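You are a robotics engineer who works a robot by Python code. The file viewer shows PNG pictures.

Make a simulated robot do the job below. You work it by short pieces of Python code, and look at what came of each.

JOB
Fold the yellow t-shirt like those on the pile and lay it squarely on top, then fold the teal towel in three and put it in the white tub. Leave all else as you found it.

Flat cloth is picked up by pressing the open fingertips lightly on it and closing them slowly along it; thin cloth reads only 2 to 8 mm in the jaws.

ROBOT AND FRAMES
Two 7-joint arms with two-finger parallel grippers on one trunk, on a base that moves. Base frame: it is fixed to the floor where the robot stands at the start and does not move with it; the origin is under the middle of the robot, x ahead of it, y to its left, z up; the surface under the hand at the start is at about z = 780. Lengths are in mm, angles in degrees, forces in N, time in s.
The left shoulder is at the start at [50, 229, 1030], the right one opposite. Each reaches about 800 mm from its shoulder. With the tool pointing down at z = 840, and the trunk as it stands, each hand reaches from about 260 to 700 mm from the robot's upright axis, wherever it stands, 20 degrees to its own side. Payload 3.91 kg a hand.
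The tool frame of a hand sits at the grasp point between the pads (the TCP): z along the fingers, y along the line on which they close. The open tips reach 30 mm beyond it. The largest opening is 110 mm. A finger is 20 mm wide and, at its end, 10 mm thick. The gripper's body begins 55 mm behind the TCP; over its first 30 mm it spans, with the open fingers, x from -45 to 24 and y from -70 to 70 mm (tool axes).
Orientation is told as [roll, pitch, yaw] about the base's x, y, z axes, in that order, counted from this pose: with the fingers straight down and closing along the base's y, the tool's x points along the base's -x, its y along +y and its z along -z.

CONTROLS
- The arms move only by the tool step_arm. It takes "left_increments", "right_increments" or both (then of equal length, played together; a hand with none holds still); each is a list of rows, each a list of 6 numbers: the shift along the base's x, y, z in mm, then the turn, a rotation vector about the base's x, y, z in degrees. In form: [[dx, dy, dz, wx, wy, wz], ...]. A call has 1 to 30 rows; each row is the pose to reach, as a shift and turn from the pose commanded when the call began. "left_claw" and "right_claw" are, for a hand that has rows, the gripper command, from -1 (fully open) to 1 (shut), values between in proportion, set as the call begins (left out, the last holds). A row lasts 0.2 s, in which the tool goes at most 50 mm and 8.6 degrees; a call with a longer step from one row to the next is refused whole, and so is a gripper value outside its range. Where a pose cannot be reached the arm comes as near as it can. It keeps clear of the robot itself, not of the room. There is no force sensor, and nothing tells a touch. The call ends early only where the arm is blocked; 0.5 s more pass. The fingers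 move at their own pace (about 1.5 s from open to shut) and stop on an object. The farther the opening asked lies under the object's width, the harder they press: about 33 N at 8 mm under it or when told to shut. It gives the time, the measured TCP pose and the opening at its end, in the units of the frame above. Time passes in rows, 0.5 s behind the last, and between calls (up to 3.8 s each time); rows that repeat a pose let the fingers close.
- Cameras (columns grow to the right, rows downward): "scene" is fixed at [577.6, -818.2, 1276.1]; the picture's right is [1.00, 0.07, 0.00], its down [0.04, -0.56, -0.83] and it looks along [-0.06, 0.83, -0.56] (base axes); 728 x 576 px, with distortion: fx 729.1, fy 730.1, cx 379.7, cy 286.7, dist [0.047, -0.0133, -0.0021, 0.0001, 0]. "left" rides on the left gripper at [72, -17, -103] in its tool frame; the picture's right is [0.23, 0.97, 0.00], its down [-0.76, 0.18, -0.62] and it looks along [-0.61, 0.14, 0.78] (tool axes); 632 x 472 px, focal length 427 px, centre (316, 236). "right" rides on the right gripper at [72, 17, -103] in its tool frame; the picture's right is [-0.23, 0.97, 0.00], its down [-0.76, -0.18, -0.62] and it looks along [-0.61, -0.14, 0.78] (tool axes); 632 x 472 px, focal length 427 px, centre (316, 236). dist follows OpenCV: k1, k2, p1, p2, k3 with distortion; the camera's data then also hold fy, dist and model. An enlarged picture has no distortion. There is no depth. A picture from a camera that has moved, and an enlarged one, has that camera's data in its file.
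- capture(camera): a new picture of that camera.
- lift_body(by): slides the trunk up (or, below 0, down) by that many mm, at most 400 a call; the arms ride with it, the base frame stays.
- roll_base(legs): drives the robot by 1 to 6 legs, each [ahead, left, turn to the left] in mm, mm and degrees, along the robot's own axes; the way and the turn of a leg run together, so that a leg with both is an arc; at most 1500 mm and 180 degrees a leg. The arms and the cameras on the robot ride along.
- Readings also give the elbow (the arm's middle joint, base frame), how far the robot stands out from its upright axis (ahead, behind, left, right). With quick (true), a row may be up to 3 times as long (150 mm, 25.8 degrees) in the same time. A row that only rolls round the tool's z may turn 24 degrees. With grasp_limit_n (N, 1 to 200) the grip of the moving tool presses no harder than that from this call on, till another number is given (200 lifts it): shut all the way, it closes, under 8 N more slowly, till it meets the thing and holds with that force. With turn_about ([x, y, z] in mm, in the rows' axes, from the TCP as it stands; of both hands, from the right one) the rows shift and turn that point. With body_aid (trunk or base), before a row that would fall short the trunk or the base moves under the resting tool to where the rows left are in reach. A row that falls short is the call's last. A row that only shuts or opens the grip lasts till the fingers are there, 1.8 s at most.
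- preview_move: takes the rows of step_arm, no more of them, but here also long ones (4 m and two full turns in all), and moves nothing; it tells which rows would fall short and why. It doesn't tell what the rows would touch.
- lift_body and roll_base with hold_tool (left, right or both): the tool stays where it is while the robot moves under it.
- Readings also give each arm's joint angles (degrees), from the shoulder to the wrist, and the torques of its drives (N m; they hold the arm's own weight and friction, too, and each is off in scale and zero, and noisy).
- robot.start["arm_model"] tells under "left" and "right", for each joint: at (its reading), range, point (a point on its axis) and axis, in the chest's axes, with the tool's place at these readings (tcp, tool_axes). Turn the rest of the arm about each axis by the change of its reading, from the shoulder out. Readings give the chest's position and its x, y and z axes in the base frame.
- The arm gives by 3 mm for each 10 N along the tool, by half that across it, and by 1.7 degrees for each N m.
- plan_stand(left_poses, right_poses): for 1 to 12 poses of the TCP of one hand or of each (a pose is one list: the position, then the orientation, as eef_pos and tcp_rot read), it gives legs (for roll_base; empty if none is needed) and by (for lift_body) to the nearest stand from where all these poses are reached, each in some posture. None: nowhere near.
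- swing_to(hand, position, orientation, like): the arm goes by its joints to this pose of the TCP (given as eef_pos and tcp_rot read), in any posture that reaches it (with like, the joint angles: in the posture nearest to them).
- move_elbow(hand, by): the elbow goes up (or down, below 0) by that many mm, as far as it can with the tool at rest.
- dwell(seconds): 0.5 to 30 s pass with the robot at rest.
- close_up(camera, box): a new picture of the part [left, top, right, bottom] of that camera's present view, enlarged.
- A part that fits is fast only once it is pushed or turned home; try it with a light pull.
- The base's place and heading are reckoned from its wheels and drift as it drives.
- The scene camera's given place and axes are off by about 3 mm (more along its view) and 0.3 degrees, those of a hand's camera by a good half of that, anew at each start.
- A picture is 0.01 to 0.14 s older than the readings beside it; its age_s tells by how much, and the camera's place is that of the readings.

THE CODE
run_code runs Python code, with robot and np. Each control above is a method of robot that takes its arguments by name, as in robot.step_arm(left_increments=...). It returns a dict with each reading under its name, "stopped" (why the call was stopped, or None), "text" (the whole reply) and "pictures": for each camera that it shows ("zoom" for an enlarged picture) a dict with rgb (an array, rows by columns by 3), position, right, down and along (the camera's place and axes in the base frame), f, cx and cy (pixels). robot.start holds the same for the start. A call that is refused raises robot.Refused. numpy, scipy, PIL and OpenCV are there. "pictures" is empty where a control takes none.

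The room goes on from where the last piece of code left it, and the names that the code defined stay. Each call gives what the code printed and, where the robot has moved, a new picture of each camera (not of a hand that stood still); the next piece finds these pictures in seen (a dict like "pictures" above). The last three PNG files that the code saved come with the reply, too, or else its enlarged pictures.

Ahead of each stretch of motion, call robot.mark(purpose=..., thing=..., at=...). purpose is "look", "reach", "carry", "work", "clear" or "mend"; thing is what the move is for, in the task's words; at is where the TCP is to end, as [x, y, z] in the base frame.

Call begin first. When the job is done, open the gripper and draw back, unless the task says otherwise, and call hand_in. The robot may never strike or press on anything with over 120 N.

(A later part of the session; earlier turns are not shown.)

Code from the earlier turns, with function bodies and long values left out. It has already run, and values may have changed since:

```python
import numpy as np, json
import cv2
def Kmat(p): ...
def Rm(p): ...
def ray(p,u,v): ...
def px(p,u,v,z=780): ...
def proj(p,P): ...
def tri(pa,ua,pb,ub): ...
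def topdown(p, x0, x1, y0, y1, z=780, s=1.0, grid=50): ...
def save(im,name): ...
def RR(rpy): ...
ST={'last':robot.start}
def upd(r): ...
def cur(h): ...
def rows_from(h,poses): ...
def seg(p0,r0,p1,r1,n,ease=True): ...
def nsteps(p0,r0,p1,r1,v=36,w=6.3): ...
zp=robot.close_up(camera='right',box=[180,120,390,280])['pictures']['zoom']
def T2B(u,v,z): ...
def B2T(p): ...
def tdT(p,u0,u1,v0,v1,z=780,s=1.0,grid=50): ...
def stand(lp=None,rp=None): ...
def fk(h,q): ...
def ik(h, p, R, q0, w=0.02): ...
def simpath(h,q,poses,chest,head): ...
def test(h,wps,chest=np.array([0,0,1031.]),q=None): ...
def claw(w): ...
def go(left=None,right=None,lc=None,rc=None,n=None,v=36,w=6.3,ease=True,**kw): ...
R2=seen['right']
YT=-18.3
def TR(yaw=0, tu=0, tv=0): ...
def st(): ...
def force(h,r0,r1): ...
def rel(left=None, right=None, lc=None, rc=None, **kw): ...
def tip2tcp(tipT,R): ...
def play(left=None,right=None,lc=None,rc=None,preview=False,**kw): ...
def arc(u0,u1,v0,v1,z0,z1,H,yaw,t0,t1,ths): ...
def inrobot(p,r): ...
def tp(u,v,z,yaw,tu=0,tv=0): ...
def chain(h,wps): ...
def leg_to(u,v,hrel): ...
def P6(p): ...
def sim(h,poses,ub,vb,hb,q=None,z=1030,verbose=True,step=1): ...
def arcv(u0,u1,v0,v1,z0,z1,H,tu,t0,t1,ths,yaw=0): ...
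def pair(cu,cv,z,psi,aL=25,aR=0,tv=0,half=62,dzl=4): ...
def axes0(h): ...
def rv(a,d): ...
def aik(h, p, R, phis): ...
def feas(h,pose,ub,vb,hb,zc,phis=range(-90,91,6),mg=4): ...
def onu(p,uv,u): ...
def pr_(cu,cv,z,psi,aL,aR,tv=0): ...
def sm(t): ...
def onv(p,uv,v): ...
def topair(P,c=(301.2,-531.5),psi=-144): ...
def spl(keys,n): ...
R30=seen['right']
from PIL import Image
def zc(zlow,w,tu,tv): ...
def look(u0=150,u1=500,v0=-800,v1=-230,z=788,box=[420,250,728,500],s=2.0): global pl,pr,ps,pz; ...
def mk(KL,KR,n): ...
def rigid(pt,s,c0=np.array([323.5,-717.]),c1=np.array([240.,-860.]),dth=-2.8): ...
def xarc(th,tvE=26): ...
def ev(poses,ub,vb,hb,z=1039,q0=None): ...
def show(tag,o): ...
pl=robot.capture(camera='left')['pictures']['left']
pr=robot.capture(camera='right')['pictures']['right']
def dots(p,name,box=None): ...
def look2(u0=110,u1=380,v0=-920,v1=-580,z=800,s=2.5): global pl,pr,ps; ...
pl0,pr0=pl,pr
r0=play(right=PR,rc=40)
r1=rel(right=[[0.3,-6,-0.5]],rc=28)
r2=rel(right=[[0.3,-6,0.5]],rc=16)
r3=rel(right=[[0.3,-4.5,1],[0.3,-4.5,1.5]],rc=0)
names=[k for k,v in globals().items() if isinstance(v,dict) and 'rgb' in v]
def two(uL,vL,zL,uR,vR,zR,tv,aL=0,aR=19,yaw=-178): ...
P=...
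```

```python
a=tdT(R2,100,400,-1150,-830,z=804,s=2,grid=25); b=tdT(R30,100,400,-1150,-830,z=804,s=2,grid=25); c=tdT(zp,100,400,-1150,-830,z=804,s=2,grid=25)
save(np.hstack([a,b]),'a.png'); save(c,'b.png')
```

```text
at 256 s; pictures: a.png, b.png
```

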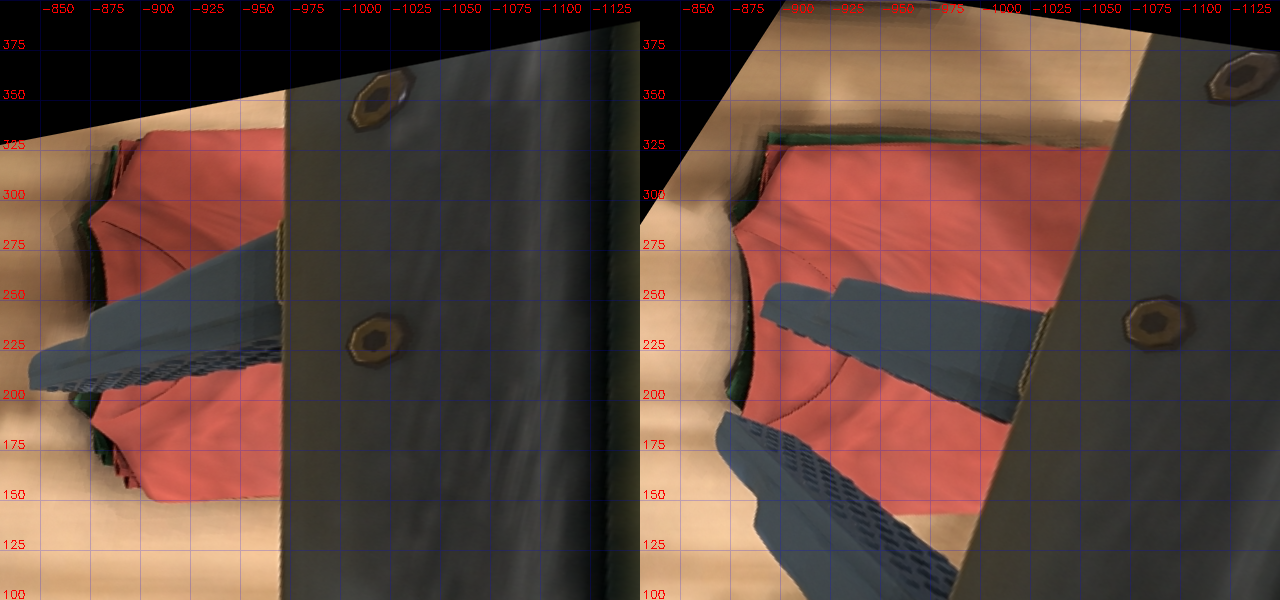

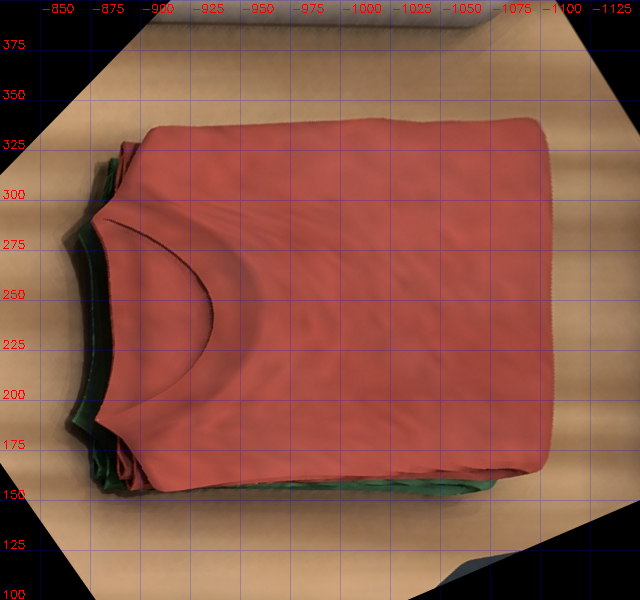

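```python
KL=[(0,294.5,-671.7,791.6,-177.8,0,-10),(2,294.6,-682,813,-178,0,-5),(4,295,-710,839,-178,0,4),(6,296,-742,853,-178,0,11),(7,296,-750,856,-178,0,12)]
KR=[(0,172.4,-687,794.8,-177,19,-10),(2,172.6,-696,815,-177.5,19,-5),(4,173,-722,839,-178,19,4),(6,174,-753,851,-178,19,11),(7,174,-761,853,-178,19,12)]
PL,PR=mk(KL,KR,7)
t=robot.preview_move(left_increments=rows_from('left',PL),right_increments=rows_from('right',PR))['text']; print(t)
if t.startswith('every row'):
    robot.mark(purpose='carry',thing='yellow t-shirt (turn it over onto the pile)',at=[float(x) for x in tp(181,-1060,822,-178,21,0)[0]])
    r=play(left=PL,right=PR); st(); look2(z=797)
```

```text
every row is in reach
left tcp [ 296.7 -756.9  884.9] tip [ 296.7 -750.6  855.6] rot [ -12.1    0.3 -178.5] w 6.8 elb [ 286.3 -497.2 1077. ] q [  98.   26.  -96.   82.   98. -101.  -87.]
right tcp [ 163.7 -766.9  877.9] tip [ 173.2 -760.7  850.1] rot [-11.9  18.8 179.8] w 6.9 elb [  -87.6 -1033.6  1093.6] q [102.  18. -99. 109. -90.  61.  55.]
stopped None clock 257.8 chest [-190.  -582.2 1039.7]
at 259 s; pictures: scene, right, left, tl.png, tr.png
```

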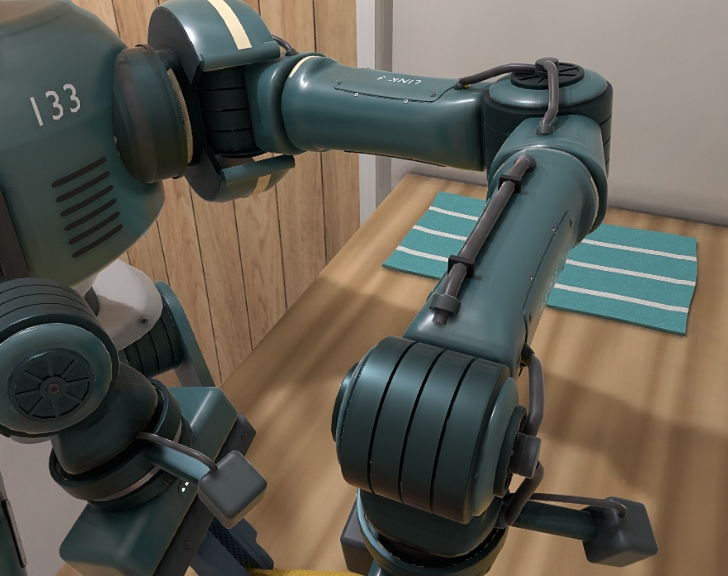

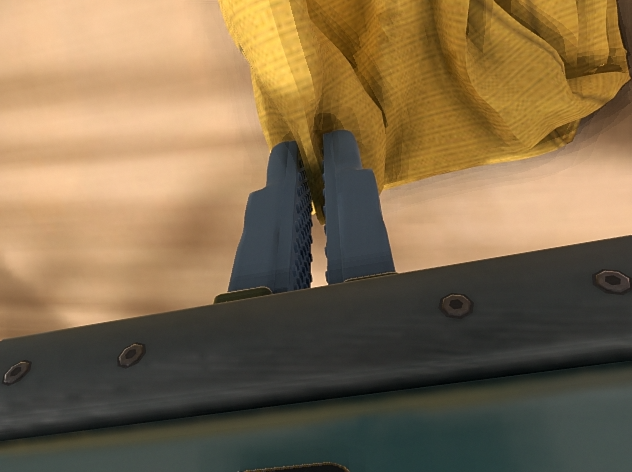

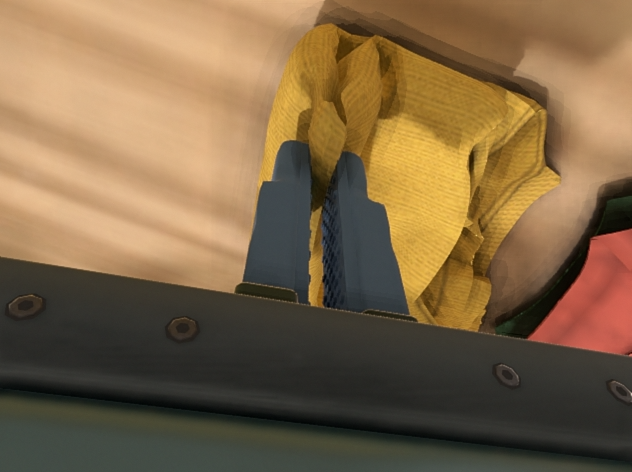

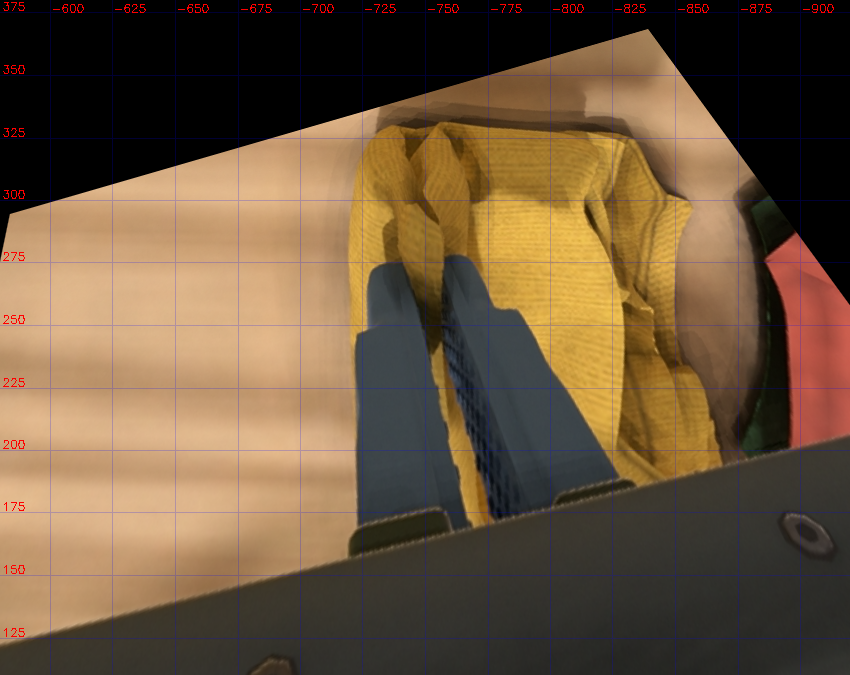

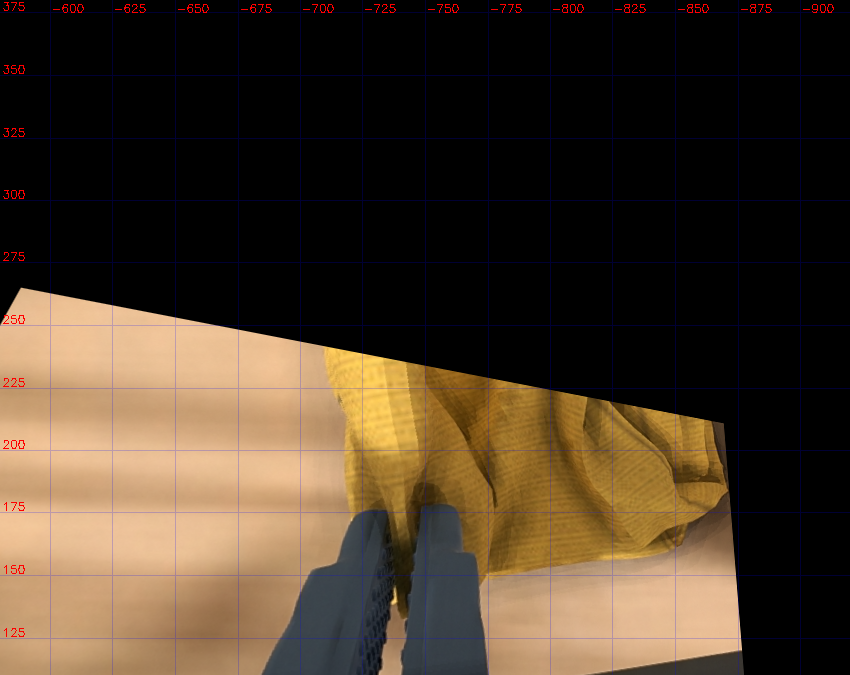

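```python
plA=pl
lg=leg_to(-210,-660,-54); print(lg)
r=upd(robot.roll_base(legs=[lg],hold_tool='both')); st(); print(r['robot x, y, heading'][2]-YT)
look2(z=797)
print('far collar tip before',B2T(px(plA,560,178,z=784)),'red far tip before',B2T(px(plA,590,237,z=805)))
```

```text
[40.33050366075286, -65.86141793438655, -18.4]
left tcp [ 295.9 -759.7  883.2] tip [ 296.  -753.4  853.9] rot [ -12.1    0.4 -179. ] w 6.8 elb [ 313.1 -500.7 1059.9] q [ 100.   70.  -97.  112.   96. -103.  -82.]
right tcp [ 165.  -766.8  878.8] tip [ 174.6 -760.7  851. ] rot [-11.9  19.  179.2] w 6.9 elb [ -114.5 -1008.6  1081.5] q [ 99. -14. -94.  88. -88.  62.  48.]
stopped None clock 262.7 chest [-206.7 -655.8 1040.1]
-54.5
far collar tip before [ 294.4 -862.2  784. ] red far tip before [ 280.  -880.2  805. ]
at 263 s; pictures: scene, tl.png, tr.png
```

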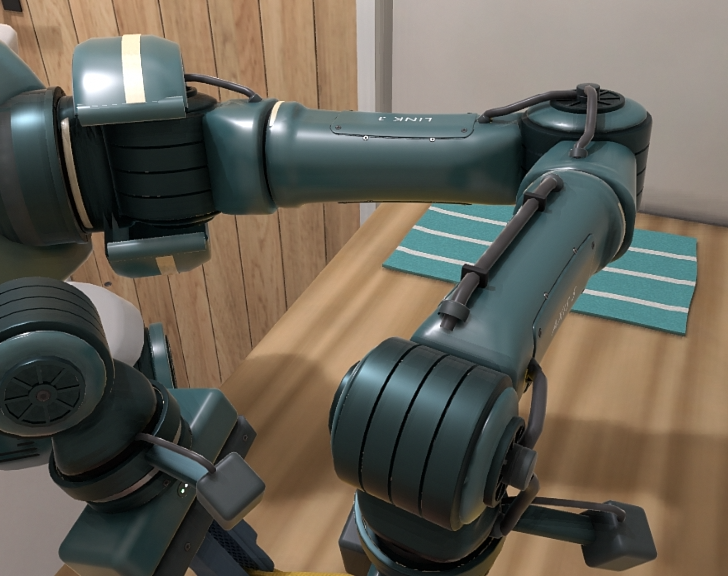

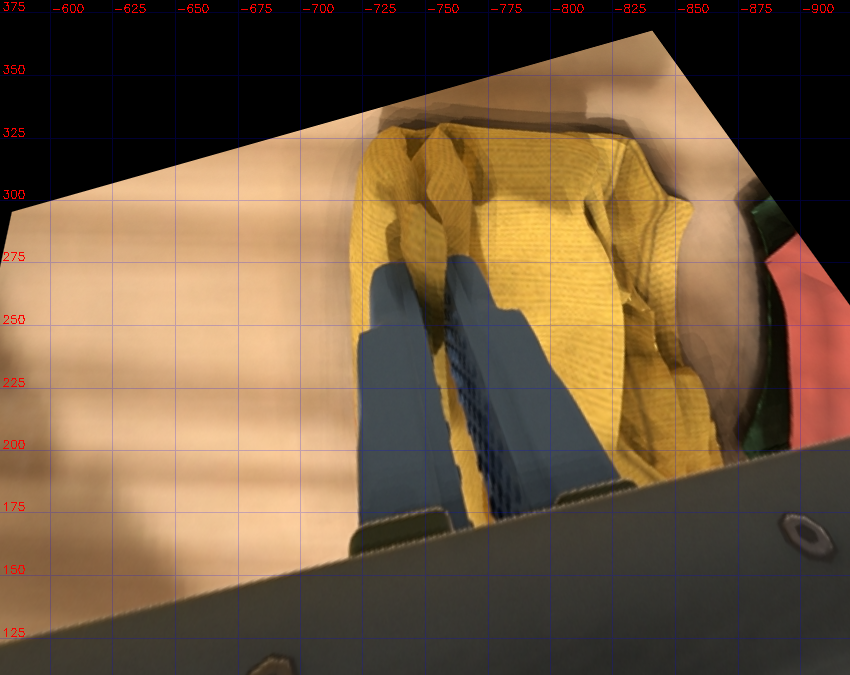

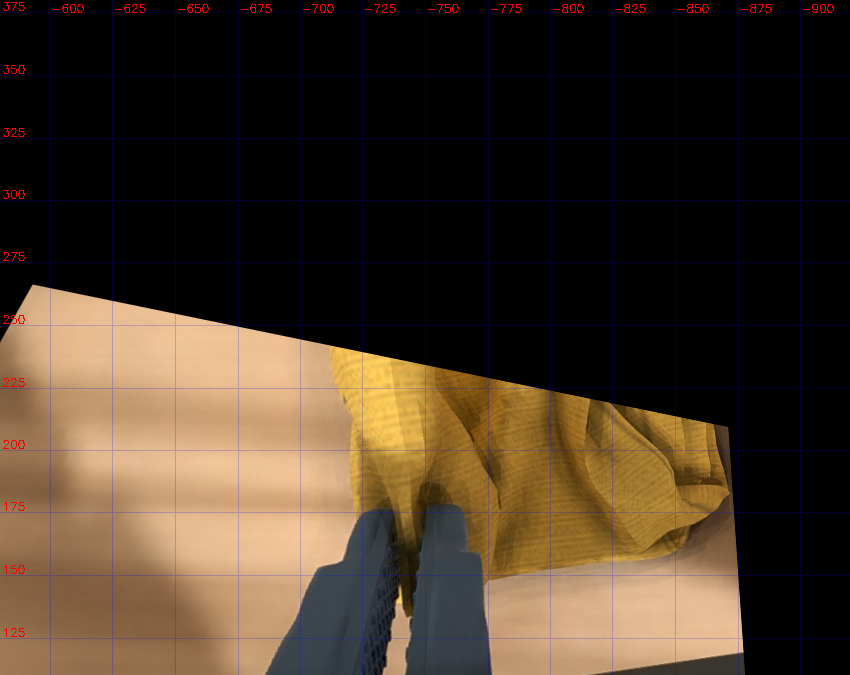

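```python
KL=[(0,296,-753.4,853.9,-178.5,0,12),(2.5,297,-800,880,-178,0,15),(5,298,-860,897,-178,1,15),(8,300,-930,902,-178,2,13),(11,301,-990,900,-178,3,10),(13,302,-1020,896,-178,3,8.5),(14,302,-1026,894,-178,3,8)]
KR=[(0,174.6,-760.7,851,-178.5,19,12),(2.5,175,-805,875,-178,19,15),(5,176,-861,891,-178,19,15),(8,178,-926,897,-178,20,13),(11,179,-982,897,-178,20,10),(13,180,-1011,893,-178,21,8.5),(14,180,-1017,891,-178,21,8)]
PL,PR=mk(KL,KR,14)
FIN=[(tp(303,-1070,820,-178,4,0),tp(181,-1060,822,-178,21,0))]
show('path',ev(list(zip(PL,PR))[::3]+[(PL[-1],PR[-1])]+FIN,-206.7,-655.8,-54.5,z=1040))
t=robot.preview_move(left_increments=rows_from('left',PL+seg(*PL[-1],*FIN[0][0],5)),right_increments=rows_from('right',PR+seg(*PR[-1],*FIN[0][1],5)))['text']; print(t)
if t.startswith('every row'):
    r=play(left=PL,right=PR); st(); look2(v0=-1150,v1=-810,z=812)
```

```text
path l err 0 j2 16..65 j4 45..108 j7 -94..-80 elbv -774..-523 | r err 0 j2 -12..6 j4 71..87 j7 9..43 elbv -1090..-1023
every row is in reach
left tcp [  302.1 -1029.4   923.9] tip [  303.6 -1025.3   894.2] rot [  -7.8    3.2 -178.2] w 6.8 elb [ 242.1 -759.8 1089.8] q [ 100.   18.  -98.   48.   96. -101.  -94.]
right tcp [  170.2 -1021.9   917.4] tip [  180.9 -1017.9   889.7] rot [  -7.4   21.2 -179.3] w 6.9 elb [ -197.8 -1088.2  1075.1] q [ 96.   6. -90.  72. -81.  71.   9.]
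stopped None clock 266.1 chest [-207.1 -656.5 1040.4]
at 266 s; pictures: scene, right, left, tl.png, tr.png
```

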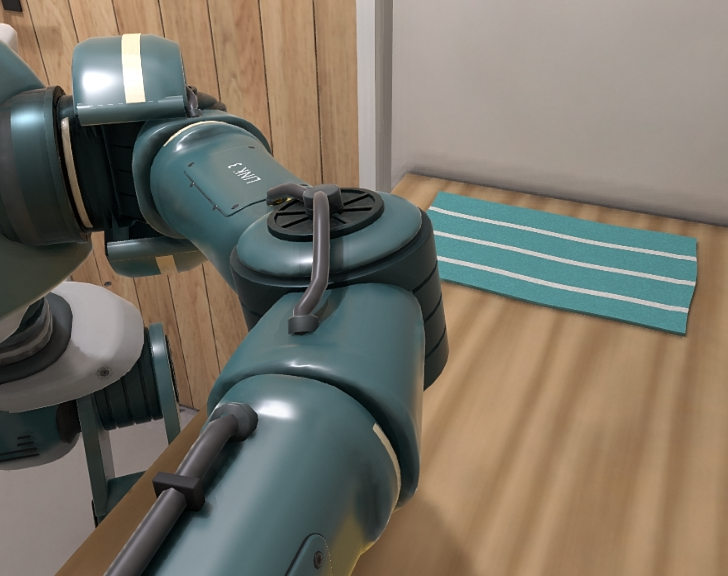

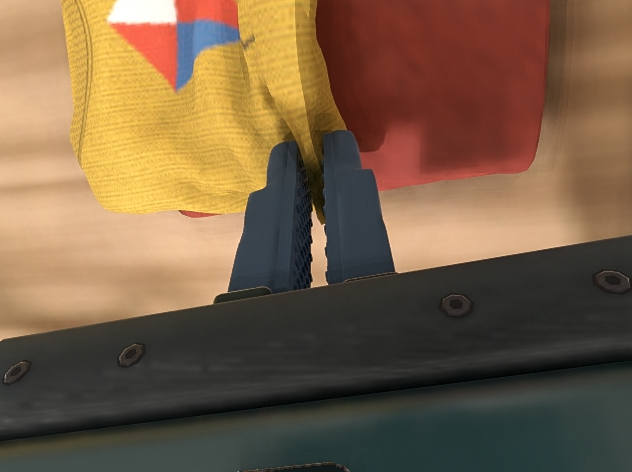

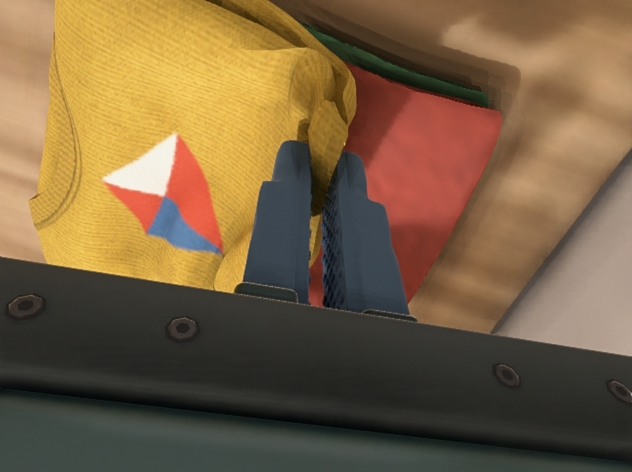

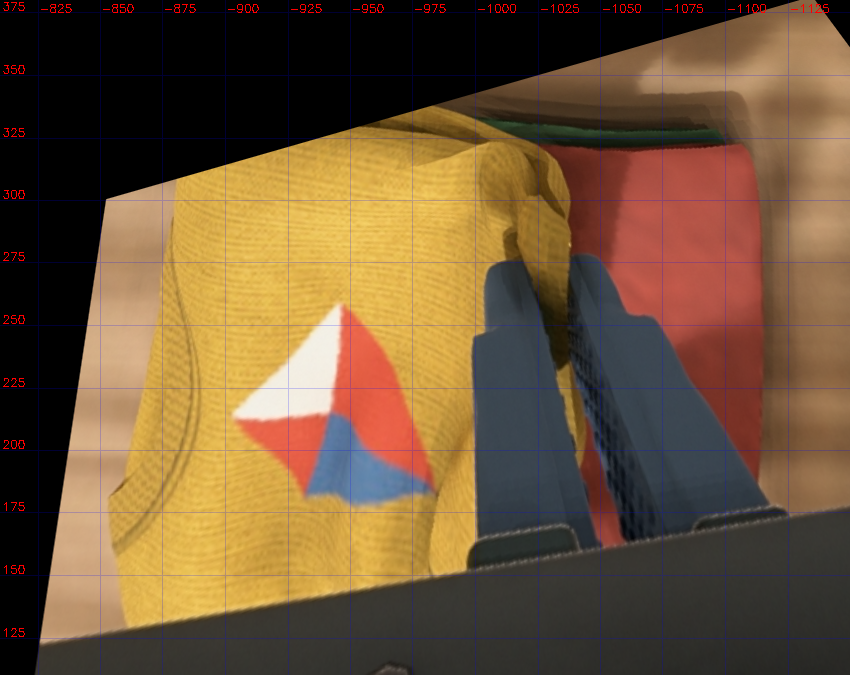

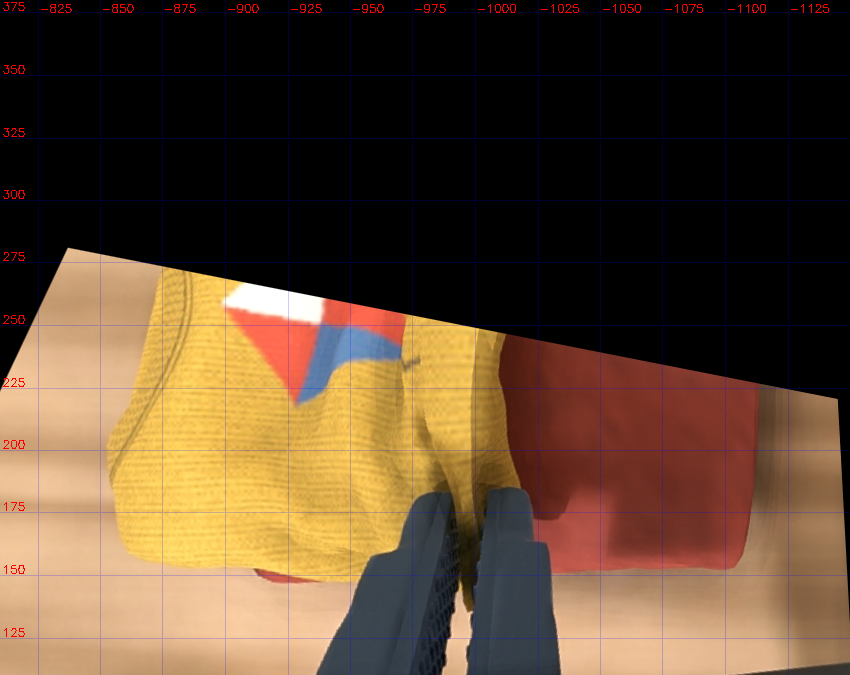

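```python
for n,a,b in [('kite top',(102,181),(105,21)),('kite centre',(165,197),(177,24)),('kite near',(147,234),(177,93)),('kite tail',(222,253),(240,40))]:
    P,e=tri(pl,a,pr,b); print(n,B2T(P),round(e,1))
z1=robot.close_up(camera='left',box=[0,0,380,284])['pictures']['zoom']; Image.fromarray(z1['rgb']).save('a.png')
z2=robot.close_up(camera='right',box=[0,0,330,246])['pictures']['zoom']; Image.fromarray(z2['rgb']).save('b.png')
print(B2T(pl['position']),B2T(pr['position']))
print('red far corner',B2T(px(pl,500,113,z=802)),'near corner',B2T(px(pr,534,168,z=802)),'fold mid',B2T(px(pr,549,10,z=800)),B2T(px(pl,445,250,z=800)))
```

```text
kite top [ 246.4 -929.7  859.9] 0.9
kite centre [ 241.3 -957.2  850.5] 0.5
kite near [ 214.1 -949.1  850.3] 1.0
kite tail [ 227.9 -991.6  865.8] 4.0
[  368.6 -1025.2  1033.7] [  200.3 -1050.9  1036.9]
red far corner [  319.7 -1110.9   802. ] near corner [  151.6 -1109.4   802. ] fold mid [  223.9 -1116.6   800. ] [  228.9 -1122.4   800. ]
at 266 s; pictures: a.png, b.png
```

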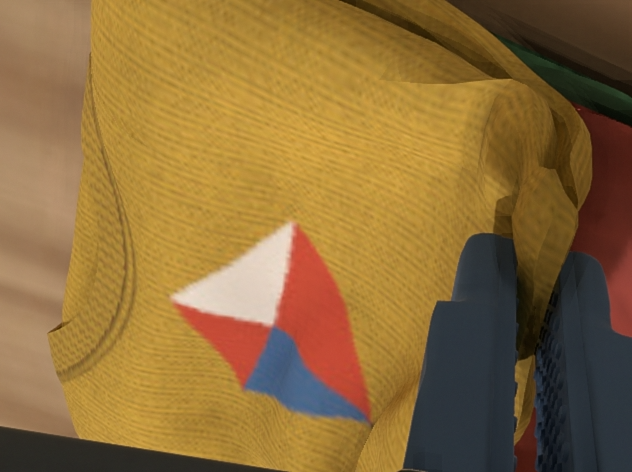

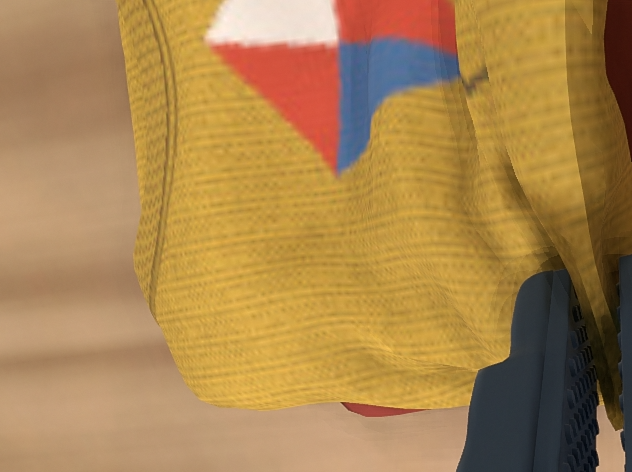

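```python
def zpt(z,uv): return z,uv
for n,a,b in [('neck low',(130,265),(174,110)),('neck near',(60,378),(152,310))]:
    P,e=tri(z1,a,z2,b); print(n,B2T(P),round(e,1))
# search along the seam for matching rays
A=[(92,65),(102,130),(118,190),(129,240),(130,290),(120,330),(95,362),(62,379)]
B=[(150,10),(165,60),(173,110),(173,160),(167,210),(158,260),(152,305)]
for b in B:
    best=min(((tri(z1,(A[i][0]+(A[i+1][0]-A[i][0])*t,A[i][1]+(A[i+1][1]-A[i][1])*t),z2,b)) for i in range(len(A)-1) for t in np.linspace(0,1,15)),key=lambda x:x[1])
    print(b,B2T(best[0]),round(best[1],1))
for z in (850,830,810): print(z,'near shoulder silhouette',B2T(px(z2,200,400,z=z)),'red bit',B2T(px(z2,342,403,z=803)))
ps=robot.capture(camera='scene')['pictures']['scene']
```

```text
neck low [ 238.5 -902.4  836.7] 1.9
neck near [ 190.3 -881.5  844.1] 1.4
(150, 10) [ 257.  -913.1  851.3] 0.7
(165, 60) [ 254.8 -888.5  817.3] 0.0
(173, 110) [ 236.1 -910.3  849.3] 0.1
(173, 160) [ 224.8 -909.   852.7] 0.0
(167, 210) [ 214.1 -902.6  851.8] 0.1
(158, 260) [ 202.8 -893.9  850. ] 0.3
(152, 305) [ 191.8 -883.4  844.5] 0.1
850 near shoulder silhouette [ 165.5 -893.5  850. ] red bit [ 150.4 -906.   803. ]
830 near shoulder silhouette [ 161.8 -876.7  830. ] red bit [ 150.4 -906.   803. ]
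810 near shoulder silhouette [ 158.1 -859.9  810. ] red bit [ 150.4 -906.   803. ]
at 266 s; pictures: none, as the robot has not moved
```

```python
KL=[(0,303.6,-1025.3,894.2,-178.2,3.2,7.8),(2,303,-1042,894,-178,3.5,7),(4,302,-1058,888,-178,4,6.5),(5,302,-1062,884,-178,4,6)]
KR=[(0,180.9,-1017.9,889.7,-178.2,21,7.8),(2,180.5,-1036,891,-178,21,7),(4,180,-1053,886,-178,21,6.5),(5,180,-1057,882,-178,21,6)]
PL,PR=mk(KL,KR,5)
show('path',ev([(PL[-1],PR[-1]),(tp(302,-1082,820,-178,4,0),tp(180,-1076,822,-178,21,0)),(tp(302,-1100,850,-178,4,-7),tp(180,-1095,850,-178,21,-7))],-207,-656.5,-54.5,z=1040))
t=robot.preview_move(left_increments=rows_from('left',PL),right_increments=rows_from('right',PR))['text']; print(t)
if t.startswith('every row'):
    r=play(left=PL,right=PR); st(); look2(v0=-1150,v1=-810,z=825)
```

```text
path l err 0 j2 10..15 j4 35..44 j7 -99..-94 elbv -794..-777 | r err 0 j2 7..7 j4 67..70 j7 4..9 elbv -1093..-1091
every row is in reach
left tcp [  300.  -1065.8   913. ] tip [  302.1 -1062.6   883.2] rot [  -6.     4.2 -178. ] w 6.8 elb [ 206.7 -796.6 1083.5] q [ 98.   9. -97.  33.  94. -99. -99.]
right tcp [  168.5 -1060.8   910. ] tip [  179.4 -1057.7   882.2] rot [  -5.7   21.4 -179.1] w 6.9 elb [ -202.  -1091.2  1066.9] q [ 96.   7. -90.  68. -81.  71.   4.]
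stopped None clock 268.5 chest [-207.1 -656.6 1040.4]
at 269 s; pictures: scene, right, left, tl.png, tr.png
```

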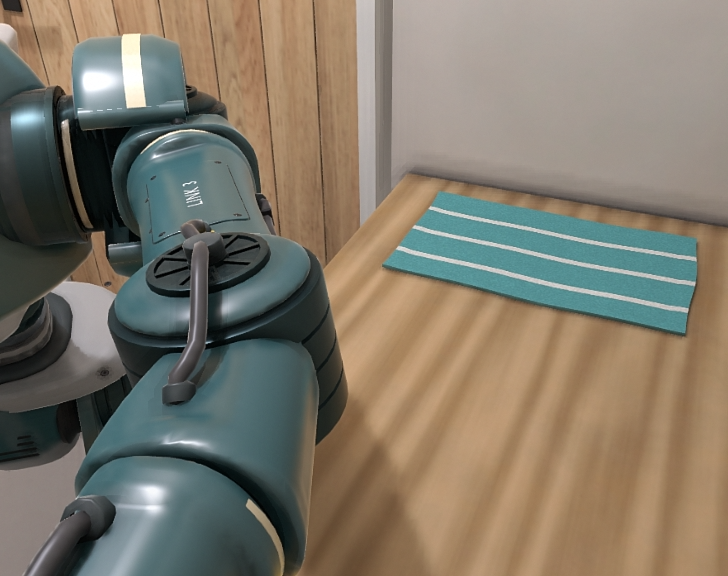

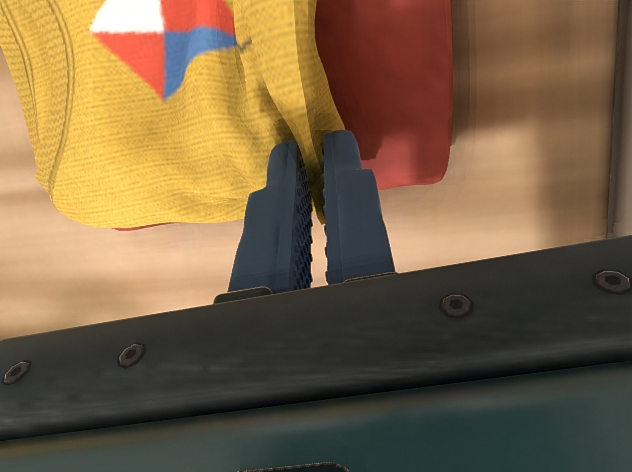

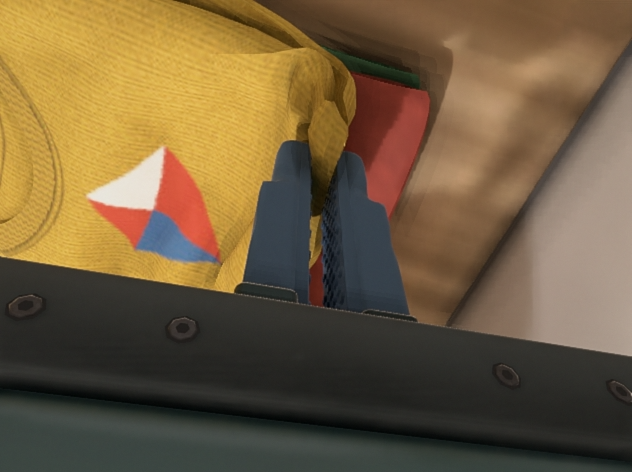

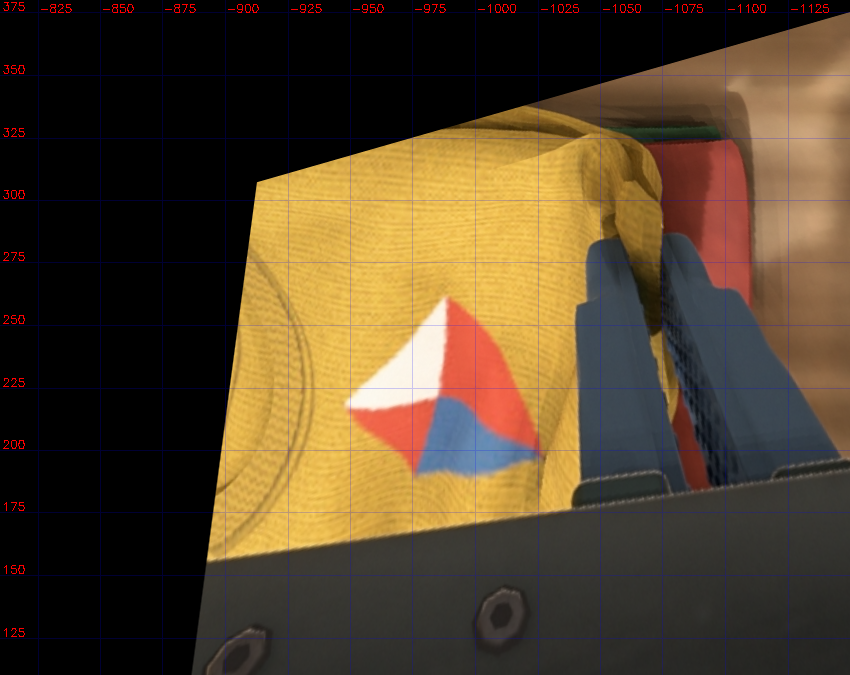

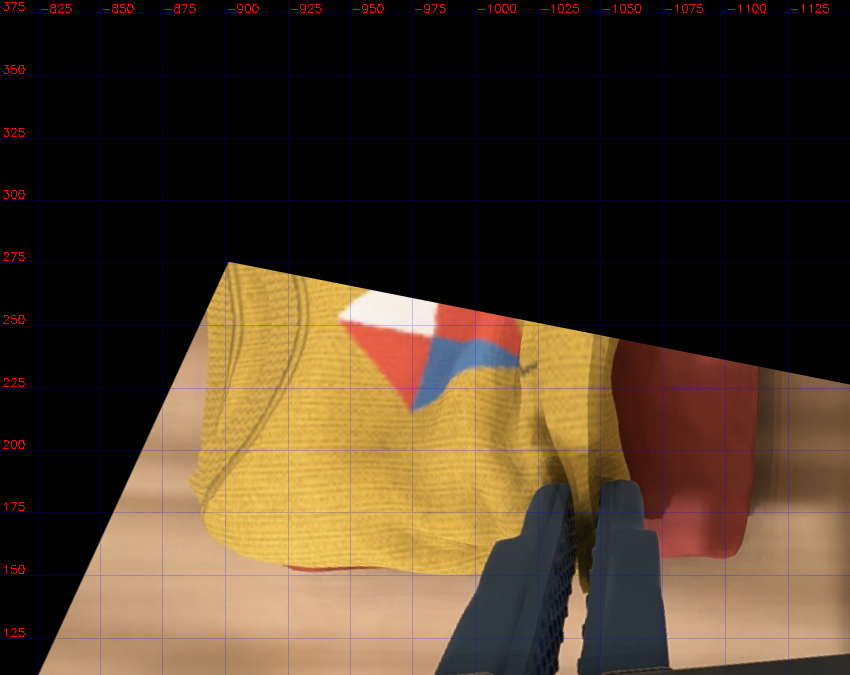

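```python
for n,a,b in [('kite top',(86,197),(89,32)),('kite centre',(153,210),(164,32)),('kite near',(135,249),(165,101)),('kite tail',(220,261),(238,44))]:
    P,e=tri(pl,a,pr,b); print(n,B2T(P),round(e,1))
z1=robot.close_up(camera='left',box=[0,0,380,284])['pictures']['zoom']; Image.fromarray(z1['rgb']).save('a.png')
z2=robot.close_up(camera='right',box=[0,0,330,246])['pictures']['zoom']; Image.fromarray(z2['rgb']).save('b.png')
z3=robot.close_up(camera='left',box=[150,0,390,179])['pictures']['zoom']; Image.fromarray(z3['rgb']).save('c.png')
```

```text
kite top [ 243.8 -968.   860.3] 1.2
kite centre [ 239.8 -995.2  850.5] 1.4
kite near [ 213.2 -987.8  850.8] 1.9
kite tail [  228.1 -1031.2   861.1] 2.2
at 269 s; pictures: a.png, b.png, c.png
```

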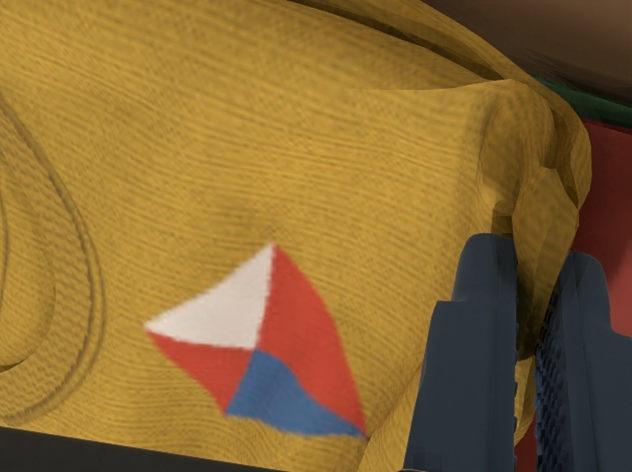

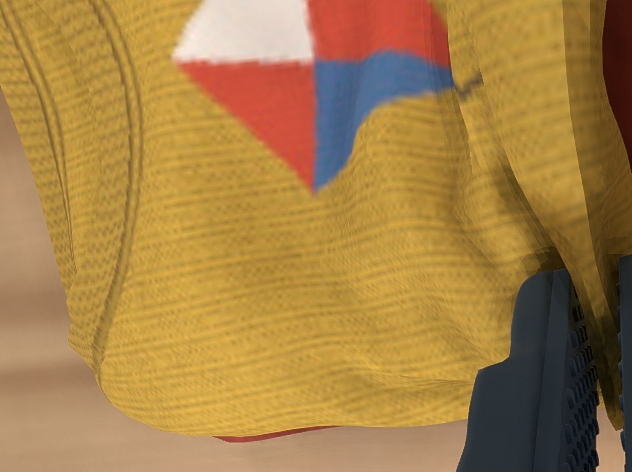

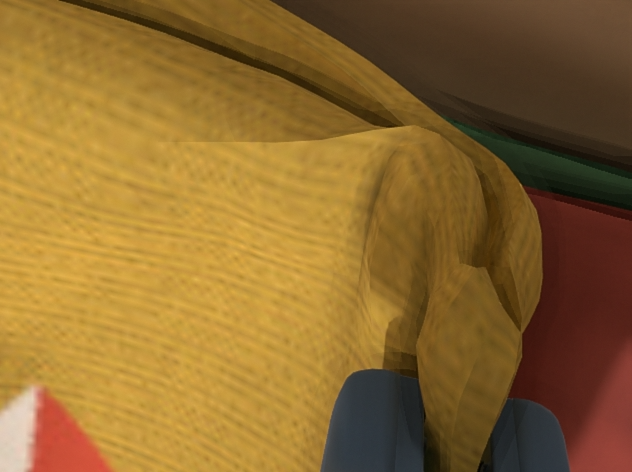

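```python
def stereo(pa,pb,u0,u1,v0,v1,zs,s=2.0,win=17):
    best=None; sc=[]
    for z in zs:
        A=tdT(pa,u0,u1,v0,v1,z=z,s=s,grid=0).astype(np.float32); B=tdT(pb,u0,u1,v0,v1,z=z,s=s,grid=0).astype(np.float32)
        va=(A.sum(2)>0)&(B.sum(2)>0)
        a=A.mean(2); b=B.mean(2)
        a=a-cv2.GaussianBlur(a,(0,0),4); b=b-cv2.GaussianBlur(b,(0,0),4)
        f=lambda x: cv2.blur(x,(win,win))
        c=f(a*b)/np.sqrt(f(a*a)*f(b*b)+1e-3); c[~va]=-1; sc.append(c)
    sc=np.array(sc); return np.array(zs)[sc.argmax(0)],sc.max(0)
zl=robot.close_up(camera='left',box=[0,60,330,306])['pictures']['zoom']
Z,C=stereo(zl,z2,160,270,-1050,-880,np.arange(810,880,1.5),s=3,win=31)
print('    v:',list(range(-890,-1050,-12)))
for u in range(260,160,-10):
    print(u,[ (int(Z[int((270-u)*3),int((-880-v)*3)]) if C[int((270-u)*3),int((-880-v)*3)]>0.45 else 0) for v in range(-890,-1050,-12)])
```

```text
v: [-890, -902, -914, -926, -938, -950, -962, -974, -986, -998, -1010, -1022, -1034, -1046]
260 [0, 0, 0, 0, 0, 0, 0, 0, 0, 0, 0, 0, 0, 0]
250 [0, 0, 0, 0, 0, 0, 0, 0, 0, 0, 0, 0, 0, 0]
240 [0, 0, 0, 0, 810, 0, 0, 861, 0, 844, 0, 0, 0, 0]
230 [0, 0, 0, 0, 0, 0, 0, 0, 0, 0, 0, 0, 0, 0]
220 [0, 0, 0, 0, 0, 0, 0, 0, 0, 0, 0, 0, 0, 0]
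210 [0, 0, 0, 0, 0, 0, 0, 0, 0, 0, 0, 0, 0, 0]
200 [0, 0, 0, 0, 0, 0, 0, 0, 0, 0, 0, 0, 0, 0]
190 [0, 0, 0, 0, 0, 0, 0, 0, 0, 0, 0, 0, 0, 0]
180 [0, 0, 0, 0, 828, 0, 0, 0, 0, 0, 0, 0, 0, 0]
170 [0, 0, 0, 0, 0, 0, 0, 0, 0, 0, 835, 0, 0, 0]
at 269 s; pictures: 479_zoom.png
```

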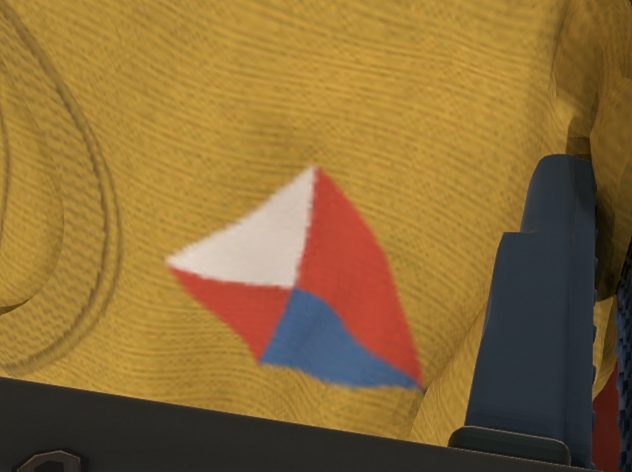

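```python
A=[(5,10),(50,75),(90,140),(113,200),(120,250),(110,300),(85,338),(50,362),(15,375)]
B=[(110,20),(132,70),(141,130),(139,190),(130,250),(116,310),(103,355)]
for b in B:
    c=sorted(((tri(zl,(A[i][0]+(A[i+1][0]-A[i][0])*t,A[i][1]+(A[i+1][1]-A[i][1])*t),z2,b)) for i in range(len(A)-1) for t in np.linspace(0,1,8)),key=lambda x:x[1])
    print(b,[(np.round(B2T(x[0])).tolist(),round(x[1],1)) for x in c[:3]])
for z in (850,840,830,820): print(z,'collar near tip',B2T(px(z2,68,338,z=z)),'back collar edge',B2T(px(z2,10,110,z=z)))
```

```text
(110, 20) [([255.0, -955.0, 857.0], np.float64(1.1)), ([255.0, -955.0, 857.0], np.float64(1.1)), ([254.0, -956.0, 859.0], np.float64(1.2))]
(132, 70) [([247.0, -948.0, 846.0], np.float64(1.3)), ([247.0, -948.0, 846.0], np.float64(1.3)), ([247.0, -949.0, 848.0], np.float64(1.4))]
(141, 130) [([233.0, -951.0, 853.0], np.float64(0.1)), ([241.0, -919.0, 810.0], np.float64(0.1)), ([241.0, -919.0, 810.0], np.float64(0.1))]
(139, 190) [([221.0, -949.0, 856.0], np.float64(0.1)), ([232.0, -868.0, 753.0], np.float64(0.1)), ([220.0, -950.0, 858.0], np.float64(1.0))]
(130, 250) [([208.0, -942.0, 856.0], np.float64(0.5)), ([208.0, -942.0, 857.0], np.float64(0.8)), ([208.0, -942.0, 855.0], np.float64(1.8))]
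(116, 310) [([195.0, -930.0, 854.0], np.float64(0.2)), ([195.0, -930.0, 853.0], np.float64(1.0)), ([195.0, -930.0, 853.0], np.float64(1.0))]
(103, 355) [([184.0, -919.0, 850.0], np.float64(0.6)), ([184.0, -919.0, 850.0], np.float64(0.7)), ([185.0, -919.0, 849.0], np.float64(1.8))]
850 collar near tip [ 190.  -910.3  850. ] back collar edge [ 244.1 -916.5  850. ]
840 collar near tip [ 189.4 -900.6  840. ] back collar edge [ 246.5 -907.2  840. ]
830 collar near tip [ 188.8 -890.9  830. ] back collar edge [ 248.8 -897.9  830. ]
820 collar near tip [ 188.2 -881.2  820. ] back collar edge [ 251.2 -888.5  820. ]
at 269 s; pictures: none, as the robot has not moved
```

```python
PL=[tp(301.5,v,z,-178,4,tv) for v,z,tv in ((-1066,873,5.5),(-1070,858,5),(-1073,843,4),(-1074,831,3),(-1074,824,2.5))]
PR=[tp(179.5,v,z,-178,21,tv) for v,z,tv in ((-1061.5,873,5.5),(-1066,859,5),(-1069,845,4),(-1070,833,3),(-1070,826,2.5))]
t=robot.preview_move(left_increments=rows_from('left',PL),right_increments=rows_from('right',PR))['text']; print(t)
if t.startswith('every row'):
    r=play(left=PL,right=PR); st(); look2(v0=-1150,v1=-810,z=830)
```

```text
every row is in reach
left tcp [  296.  -1075.3   863.4] tip [  298.1 -1074.1   833.5] rot [  -2.2    4.  -178.2] w 6.8 elb [ 219.8 -792.4 1052.2] q [ 93.  11. -96.  38.  92. -91. -97.]
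right tcp [  167.8 -1068.6   864.1] tip [  178.8 -1067.4   836.2] rot [  -1.8   21.5 -178.7] w 6.9 elb [ -200.1 -1094.9  1049.8] q [ 92.   8. -94.  69. -87.  66.   5.]
stopped None clock 270.1 chest [-208.4 -654.2 1039.7]
at 270 s; pictures: scene, right, left, tl.png, tr.png
```

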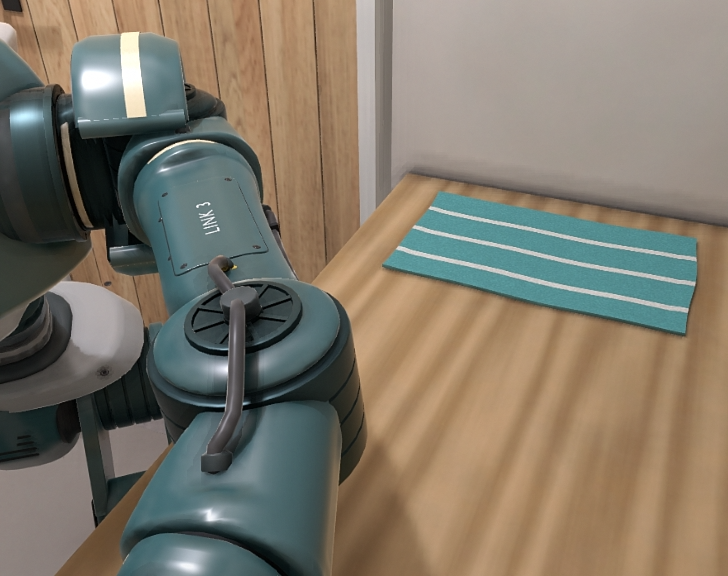

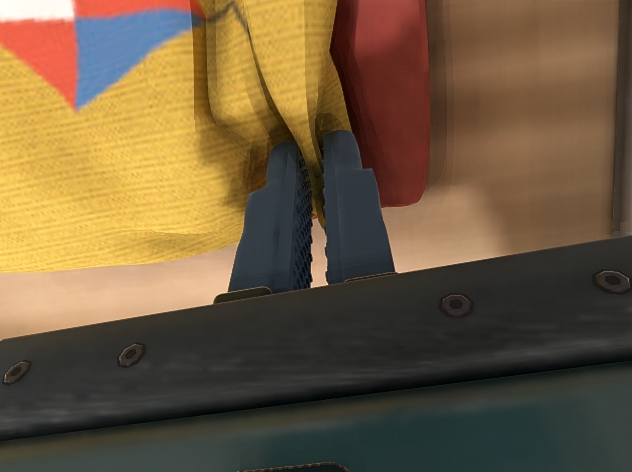

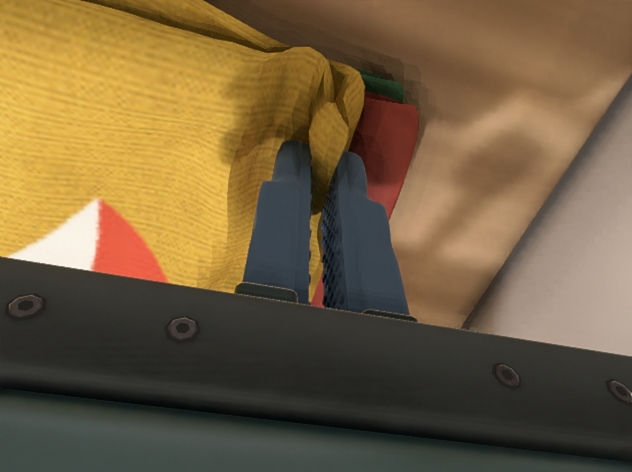

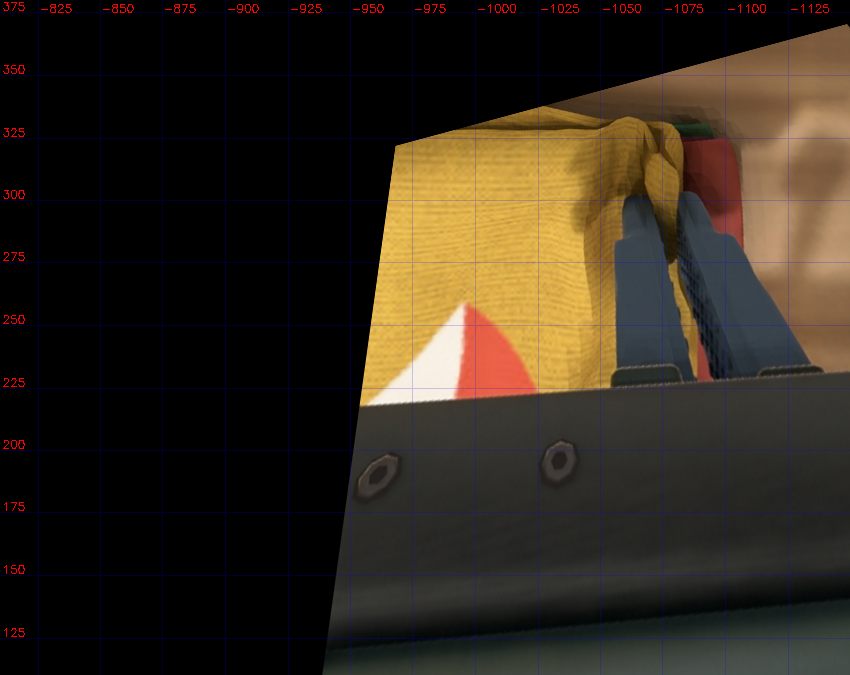

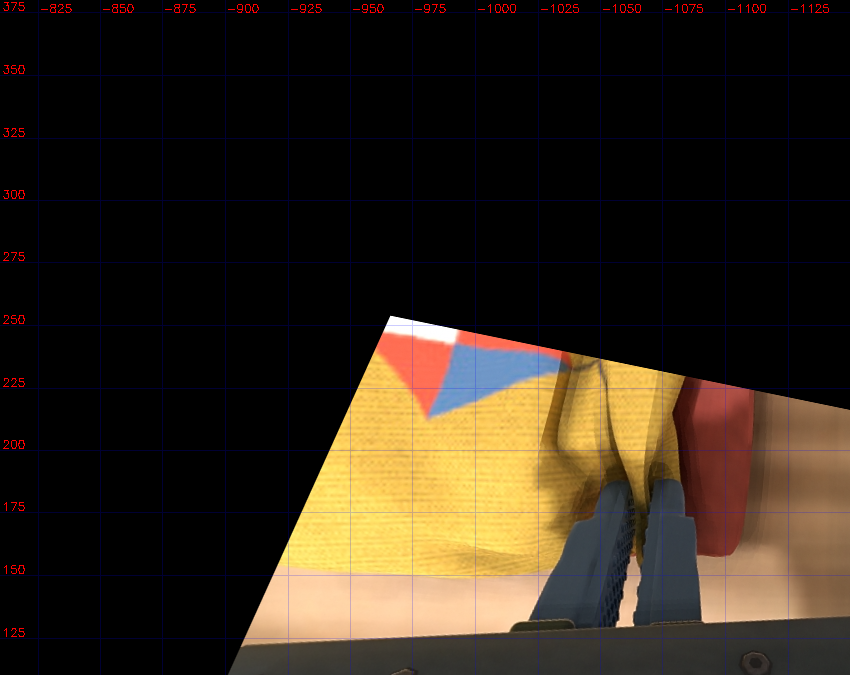

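```python
def rayT(p,uv):
    a=B2T(px(p,*uv,z=780)); b=B2T(p['position']); return np.array(b,float),np.array(a,float)-np.array(b,float)
def meet(o1,d1,o2,d2):
    t=np.linalg.lstsq(np.stack([d1,-d2],1),o2-o1,rcond=None)[0]; A=o1+t[0]*d1; B=o2+t[1]*d2; return (A+B)/2,np.linalg.norm(A-B)
o1=np.array([200.3,-1050.9,1036.9]); d1=np.array([151.6,-1109.4,802])-o1
print('red near corner',meet(o1,d1,*rayT(pr,(424,201))))
o1=np.array([368.6,-1025.2,1033.7]); d1=np.array([319.7,-1110.9,802])-o1
print('red far corner',meet(o1,d1,*rayT(pl,(418,104))))
for h in ('left','right'): print(h,ST['last'][h+'_joint torques'])
print(ST['last']['text'][:1500])
z1=robot.close_up(camera='left',box=[150,0,450,224])['pictures']['zoom']; Image.fromarray(z1['rgb']).save('a.png')
```

```text
red near corner (array([  154.7, -1105.8,   816.6]), np.float64(0.09578765466382295))
red far corner (array([  325.1, -1101.6,   826.9]), np.float64(0.18629291293075118))
left [11.84, 2.07, 0.43, -1.01, -0.49, 0.06, 0.06]
right [8.67, -0.09, 1.89, 0.43, -0.02, 0.46, -0.05]
clock: 270.1
left_eef_pos: [494.4, -878.9, 863.4]
left_tcp_rot: [-2.2, 4.0, 163.5]
left_grip_width: 6.8
left_joint angles: [92.9, 10.6, -96.0, 37.5, 91.9, -90.8, -97.0]
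left_joint torques: [11.84, 2.07, 0.43, -1.01, -0.49, 0.06, 0.06]
left_elbow: [510.9, -586.3, 1052.2]
right_eef_pos: [374.8, -832.2, 864.1]
right_tcp_rot: [-1.8, 21.5, 163.0]
right_grip_width: 6.9
right_joint angles: [92.2, 7.6, -93.8, 68.8, -86.7, 66.1, 5.2]
right_joint torques: [8.67, -0.09, 1.89, 0.43, -0.02, 0.46, -0.05]
right_elbow: [17.2, -741.7, 1049.8]
left joints allow a turn about the tool's z of: [70.0, -270.0]
right joints allow a turn about the tool's z of: [170.0, -170.0]
trunk travel left (down, up): [-260.0, 243.0]
robot x, y, heading: [147.8, -321.5, -72.9]
stands out: [694.0, 295.0, 329.0, 313.0]
chest position: [147.7, -320.7, 1039.7]
chest axes: [[0.2981, -0.9545, 0.0025], [0.9545, 0.2981, 0.0008], [-0.0015, 0.0022, 1.0]]
at 270 s; pictures: a.png
```

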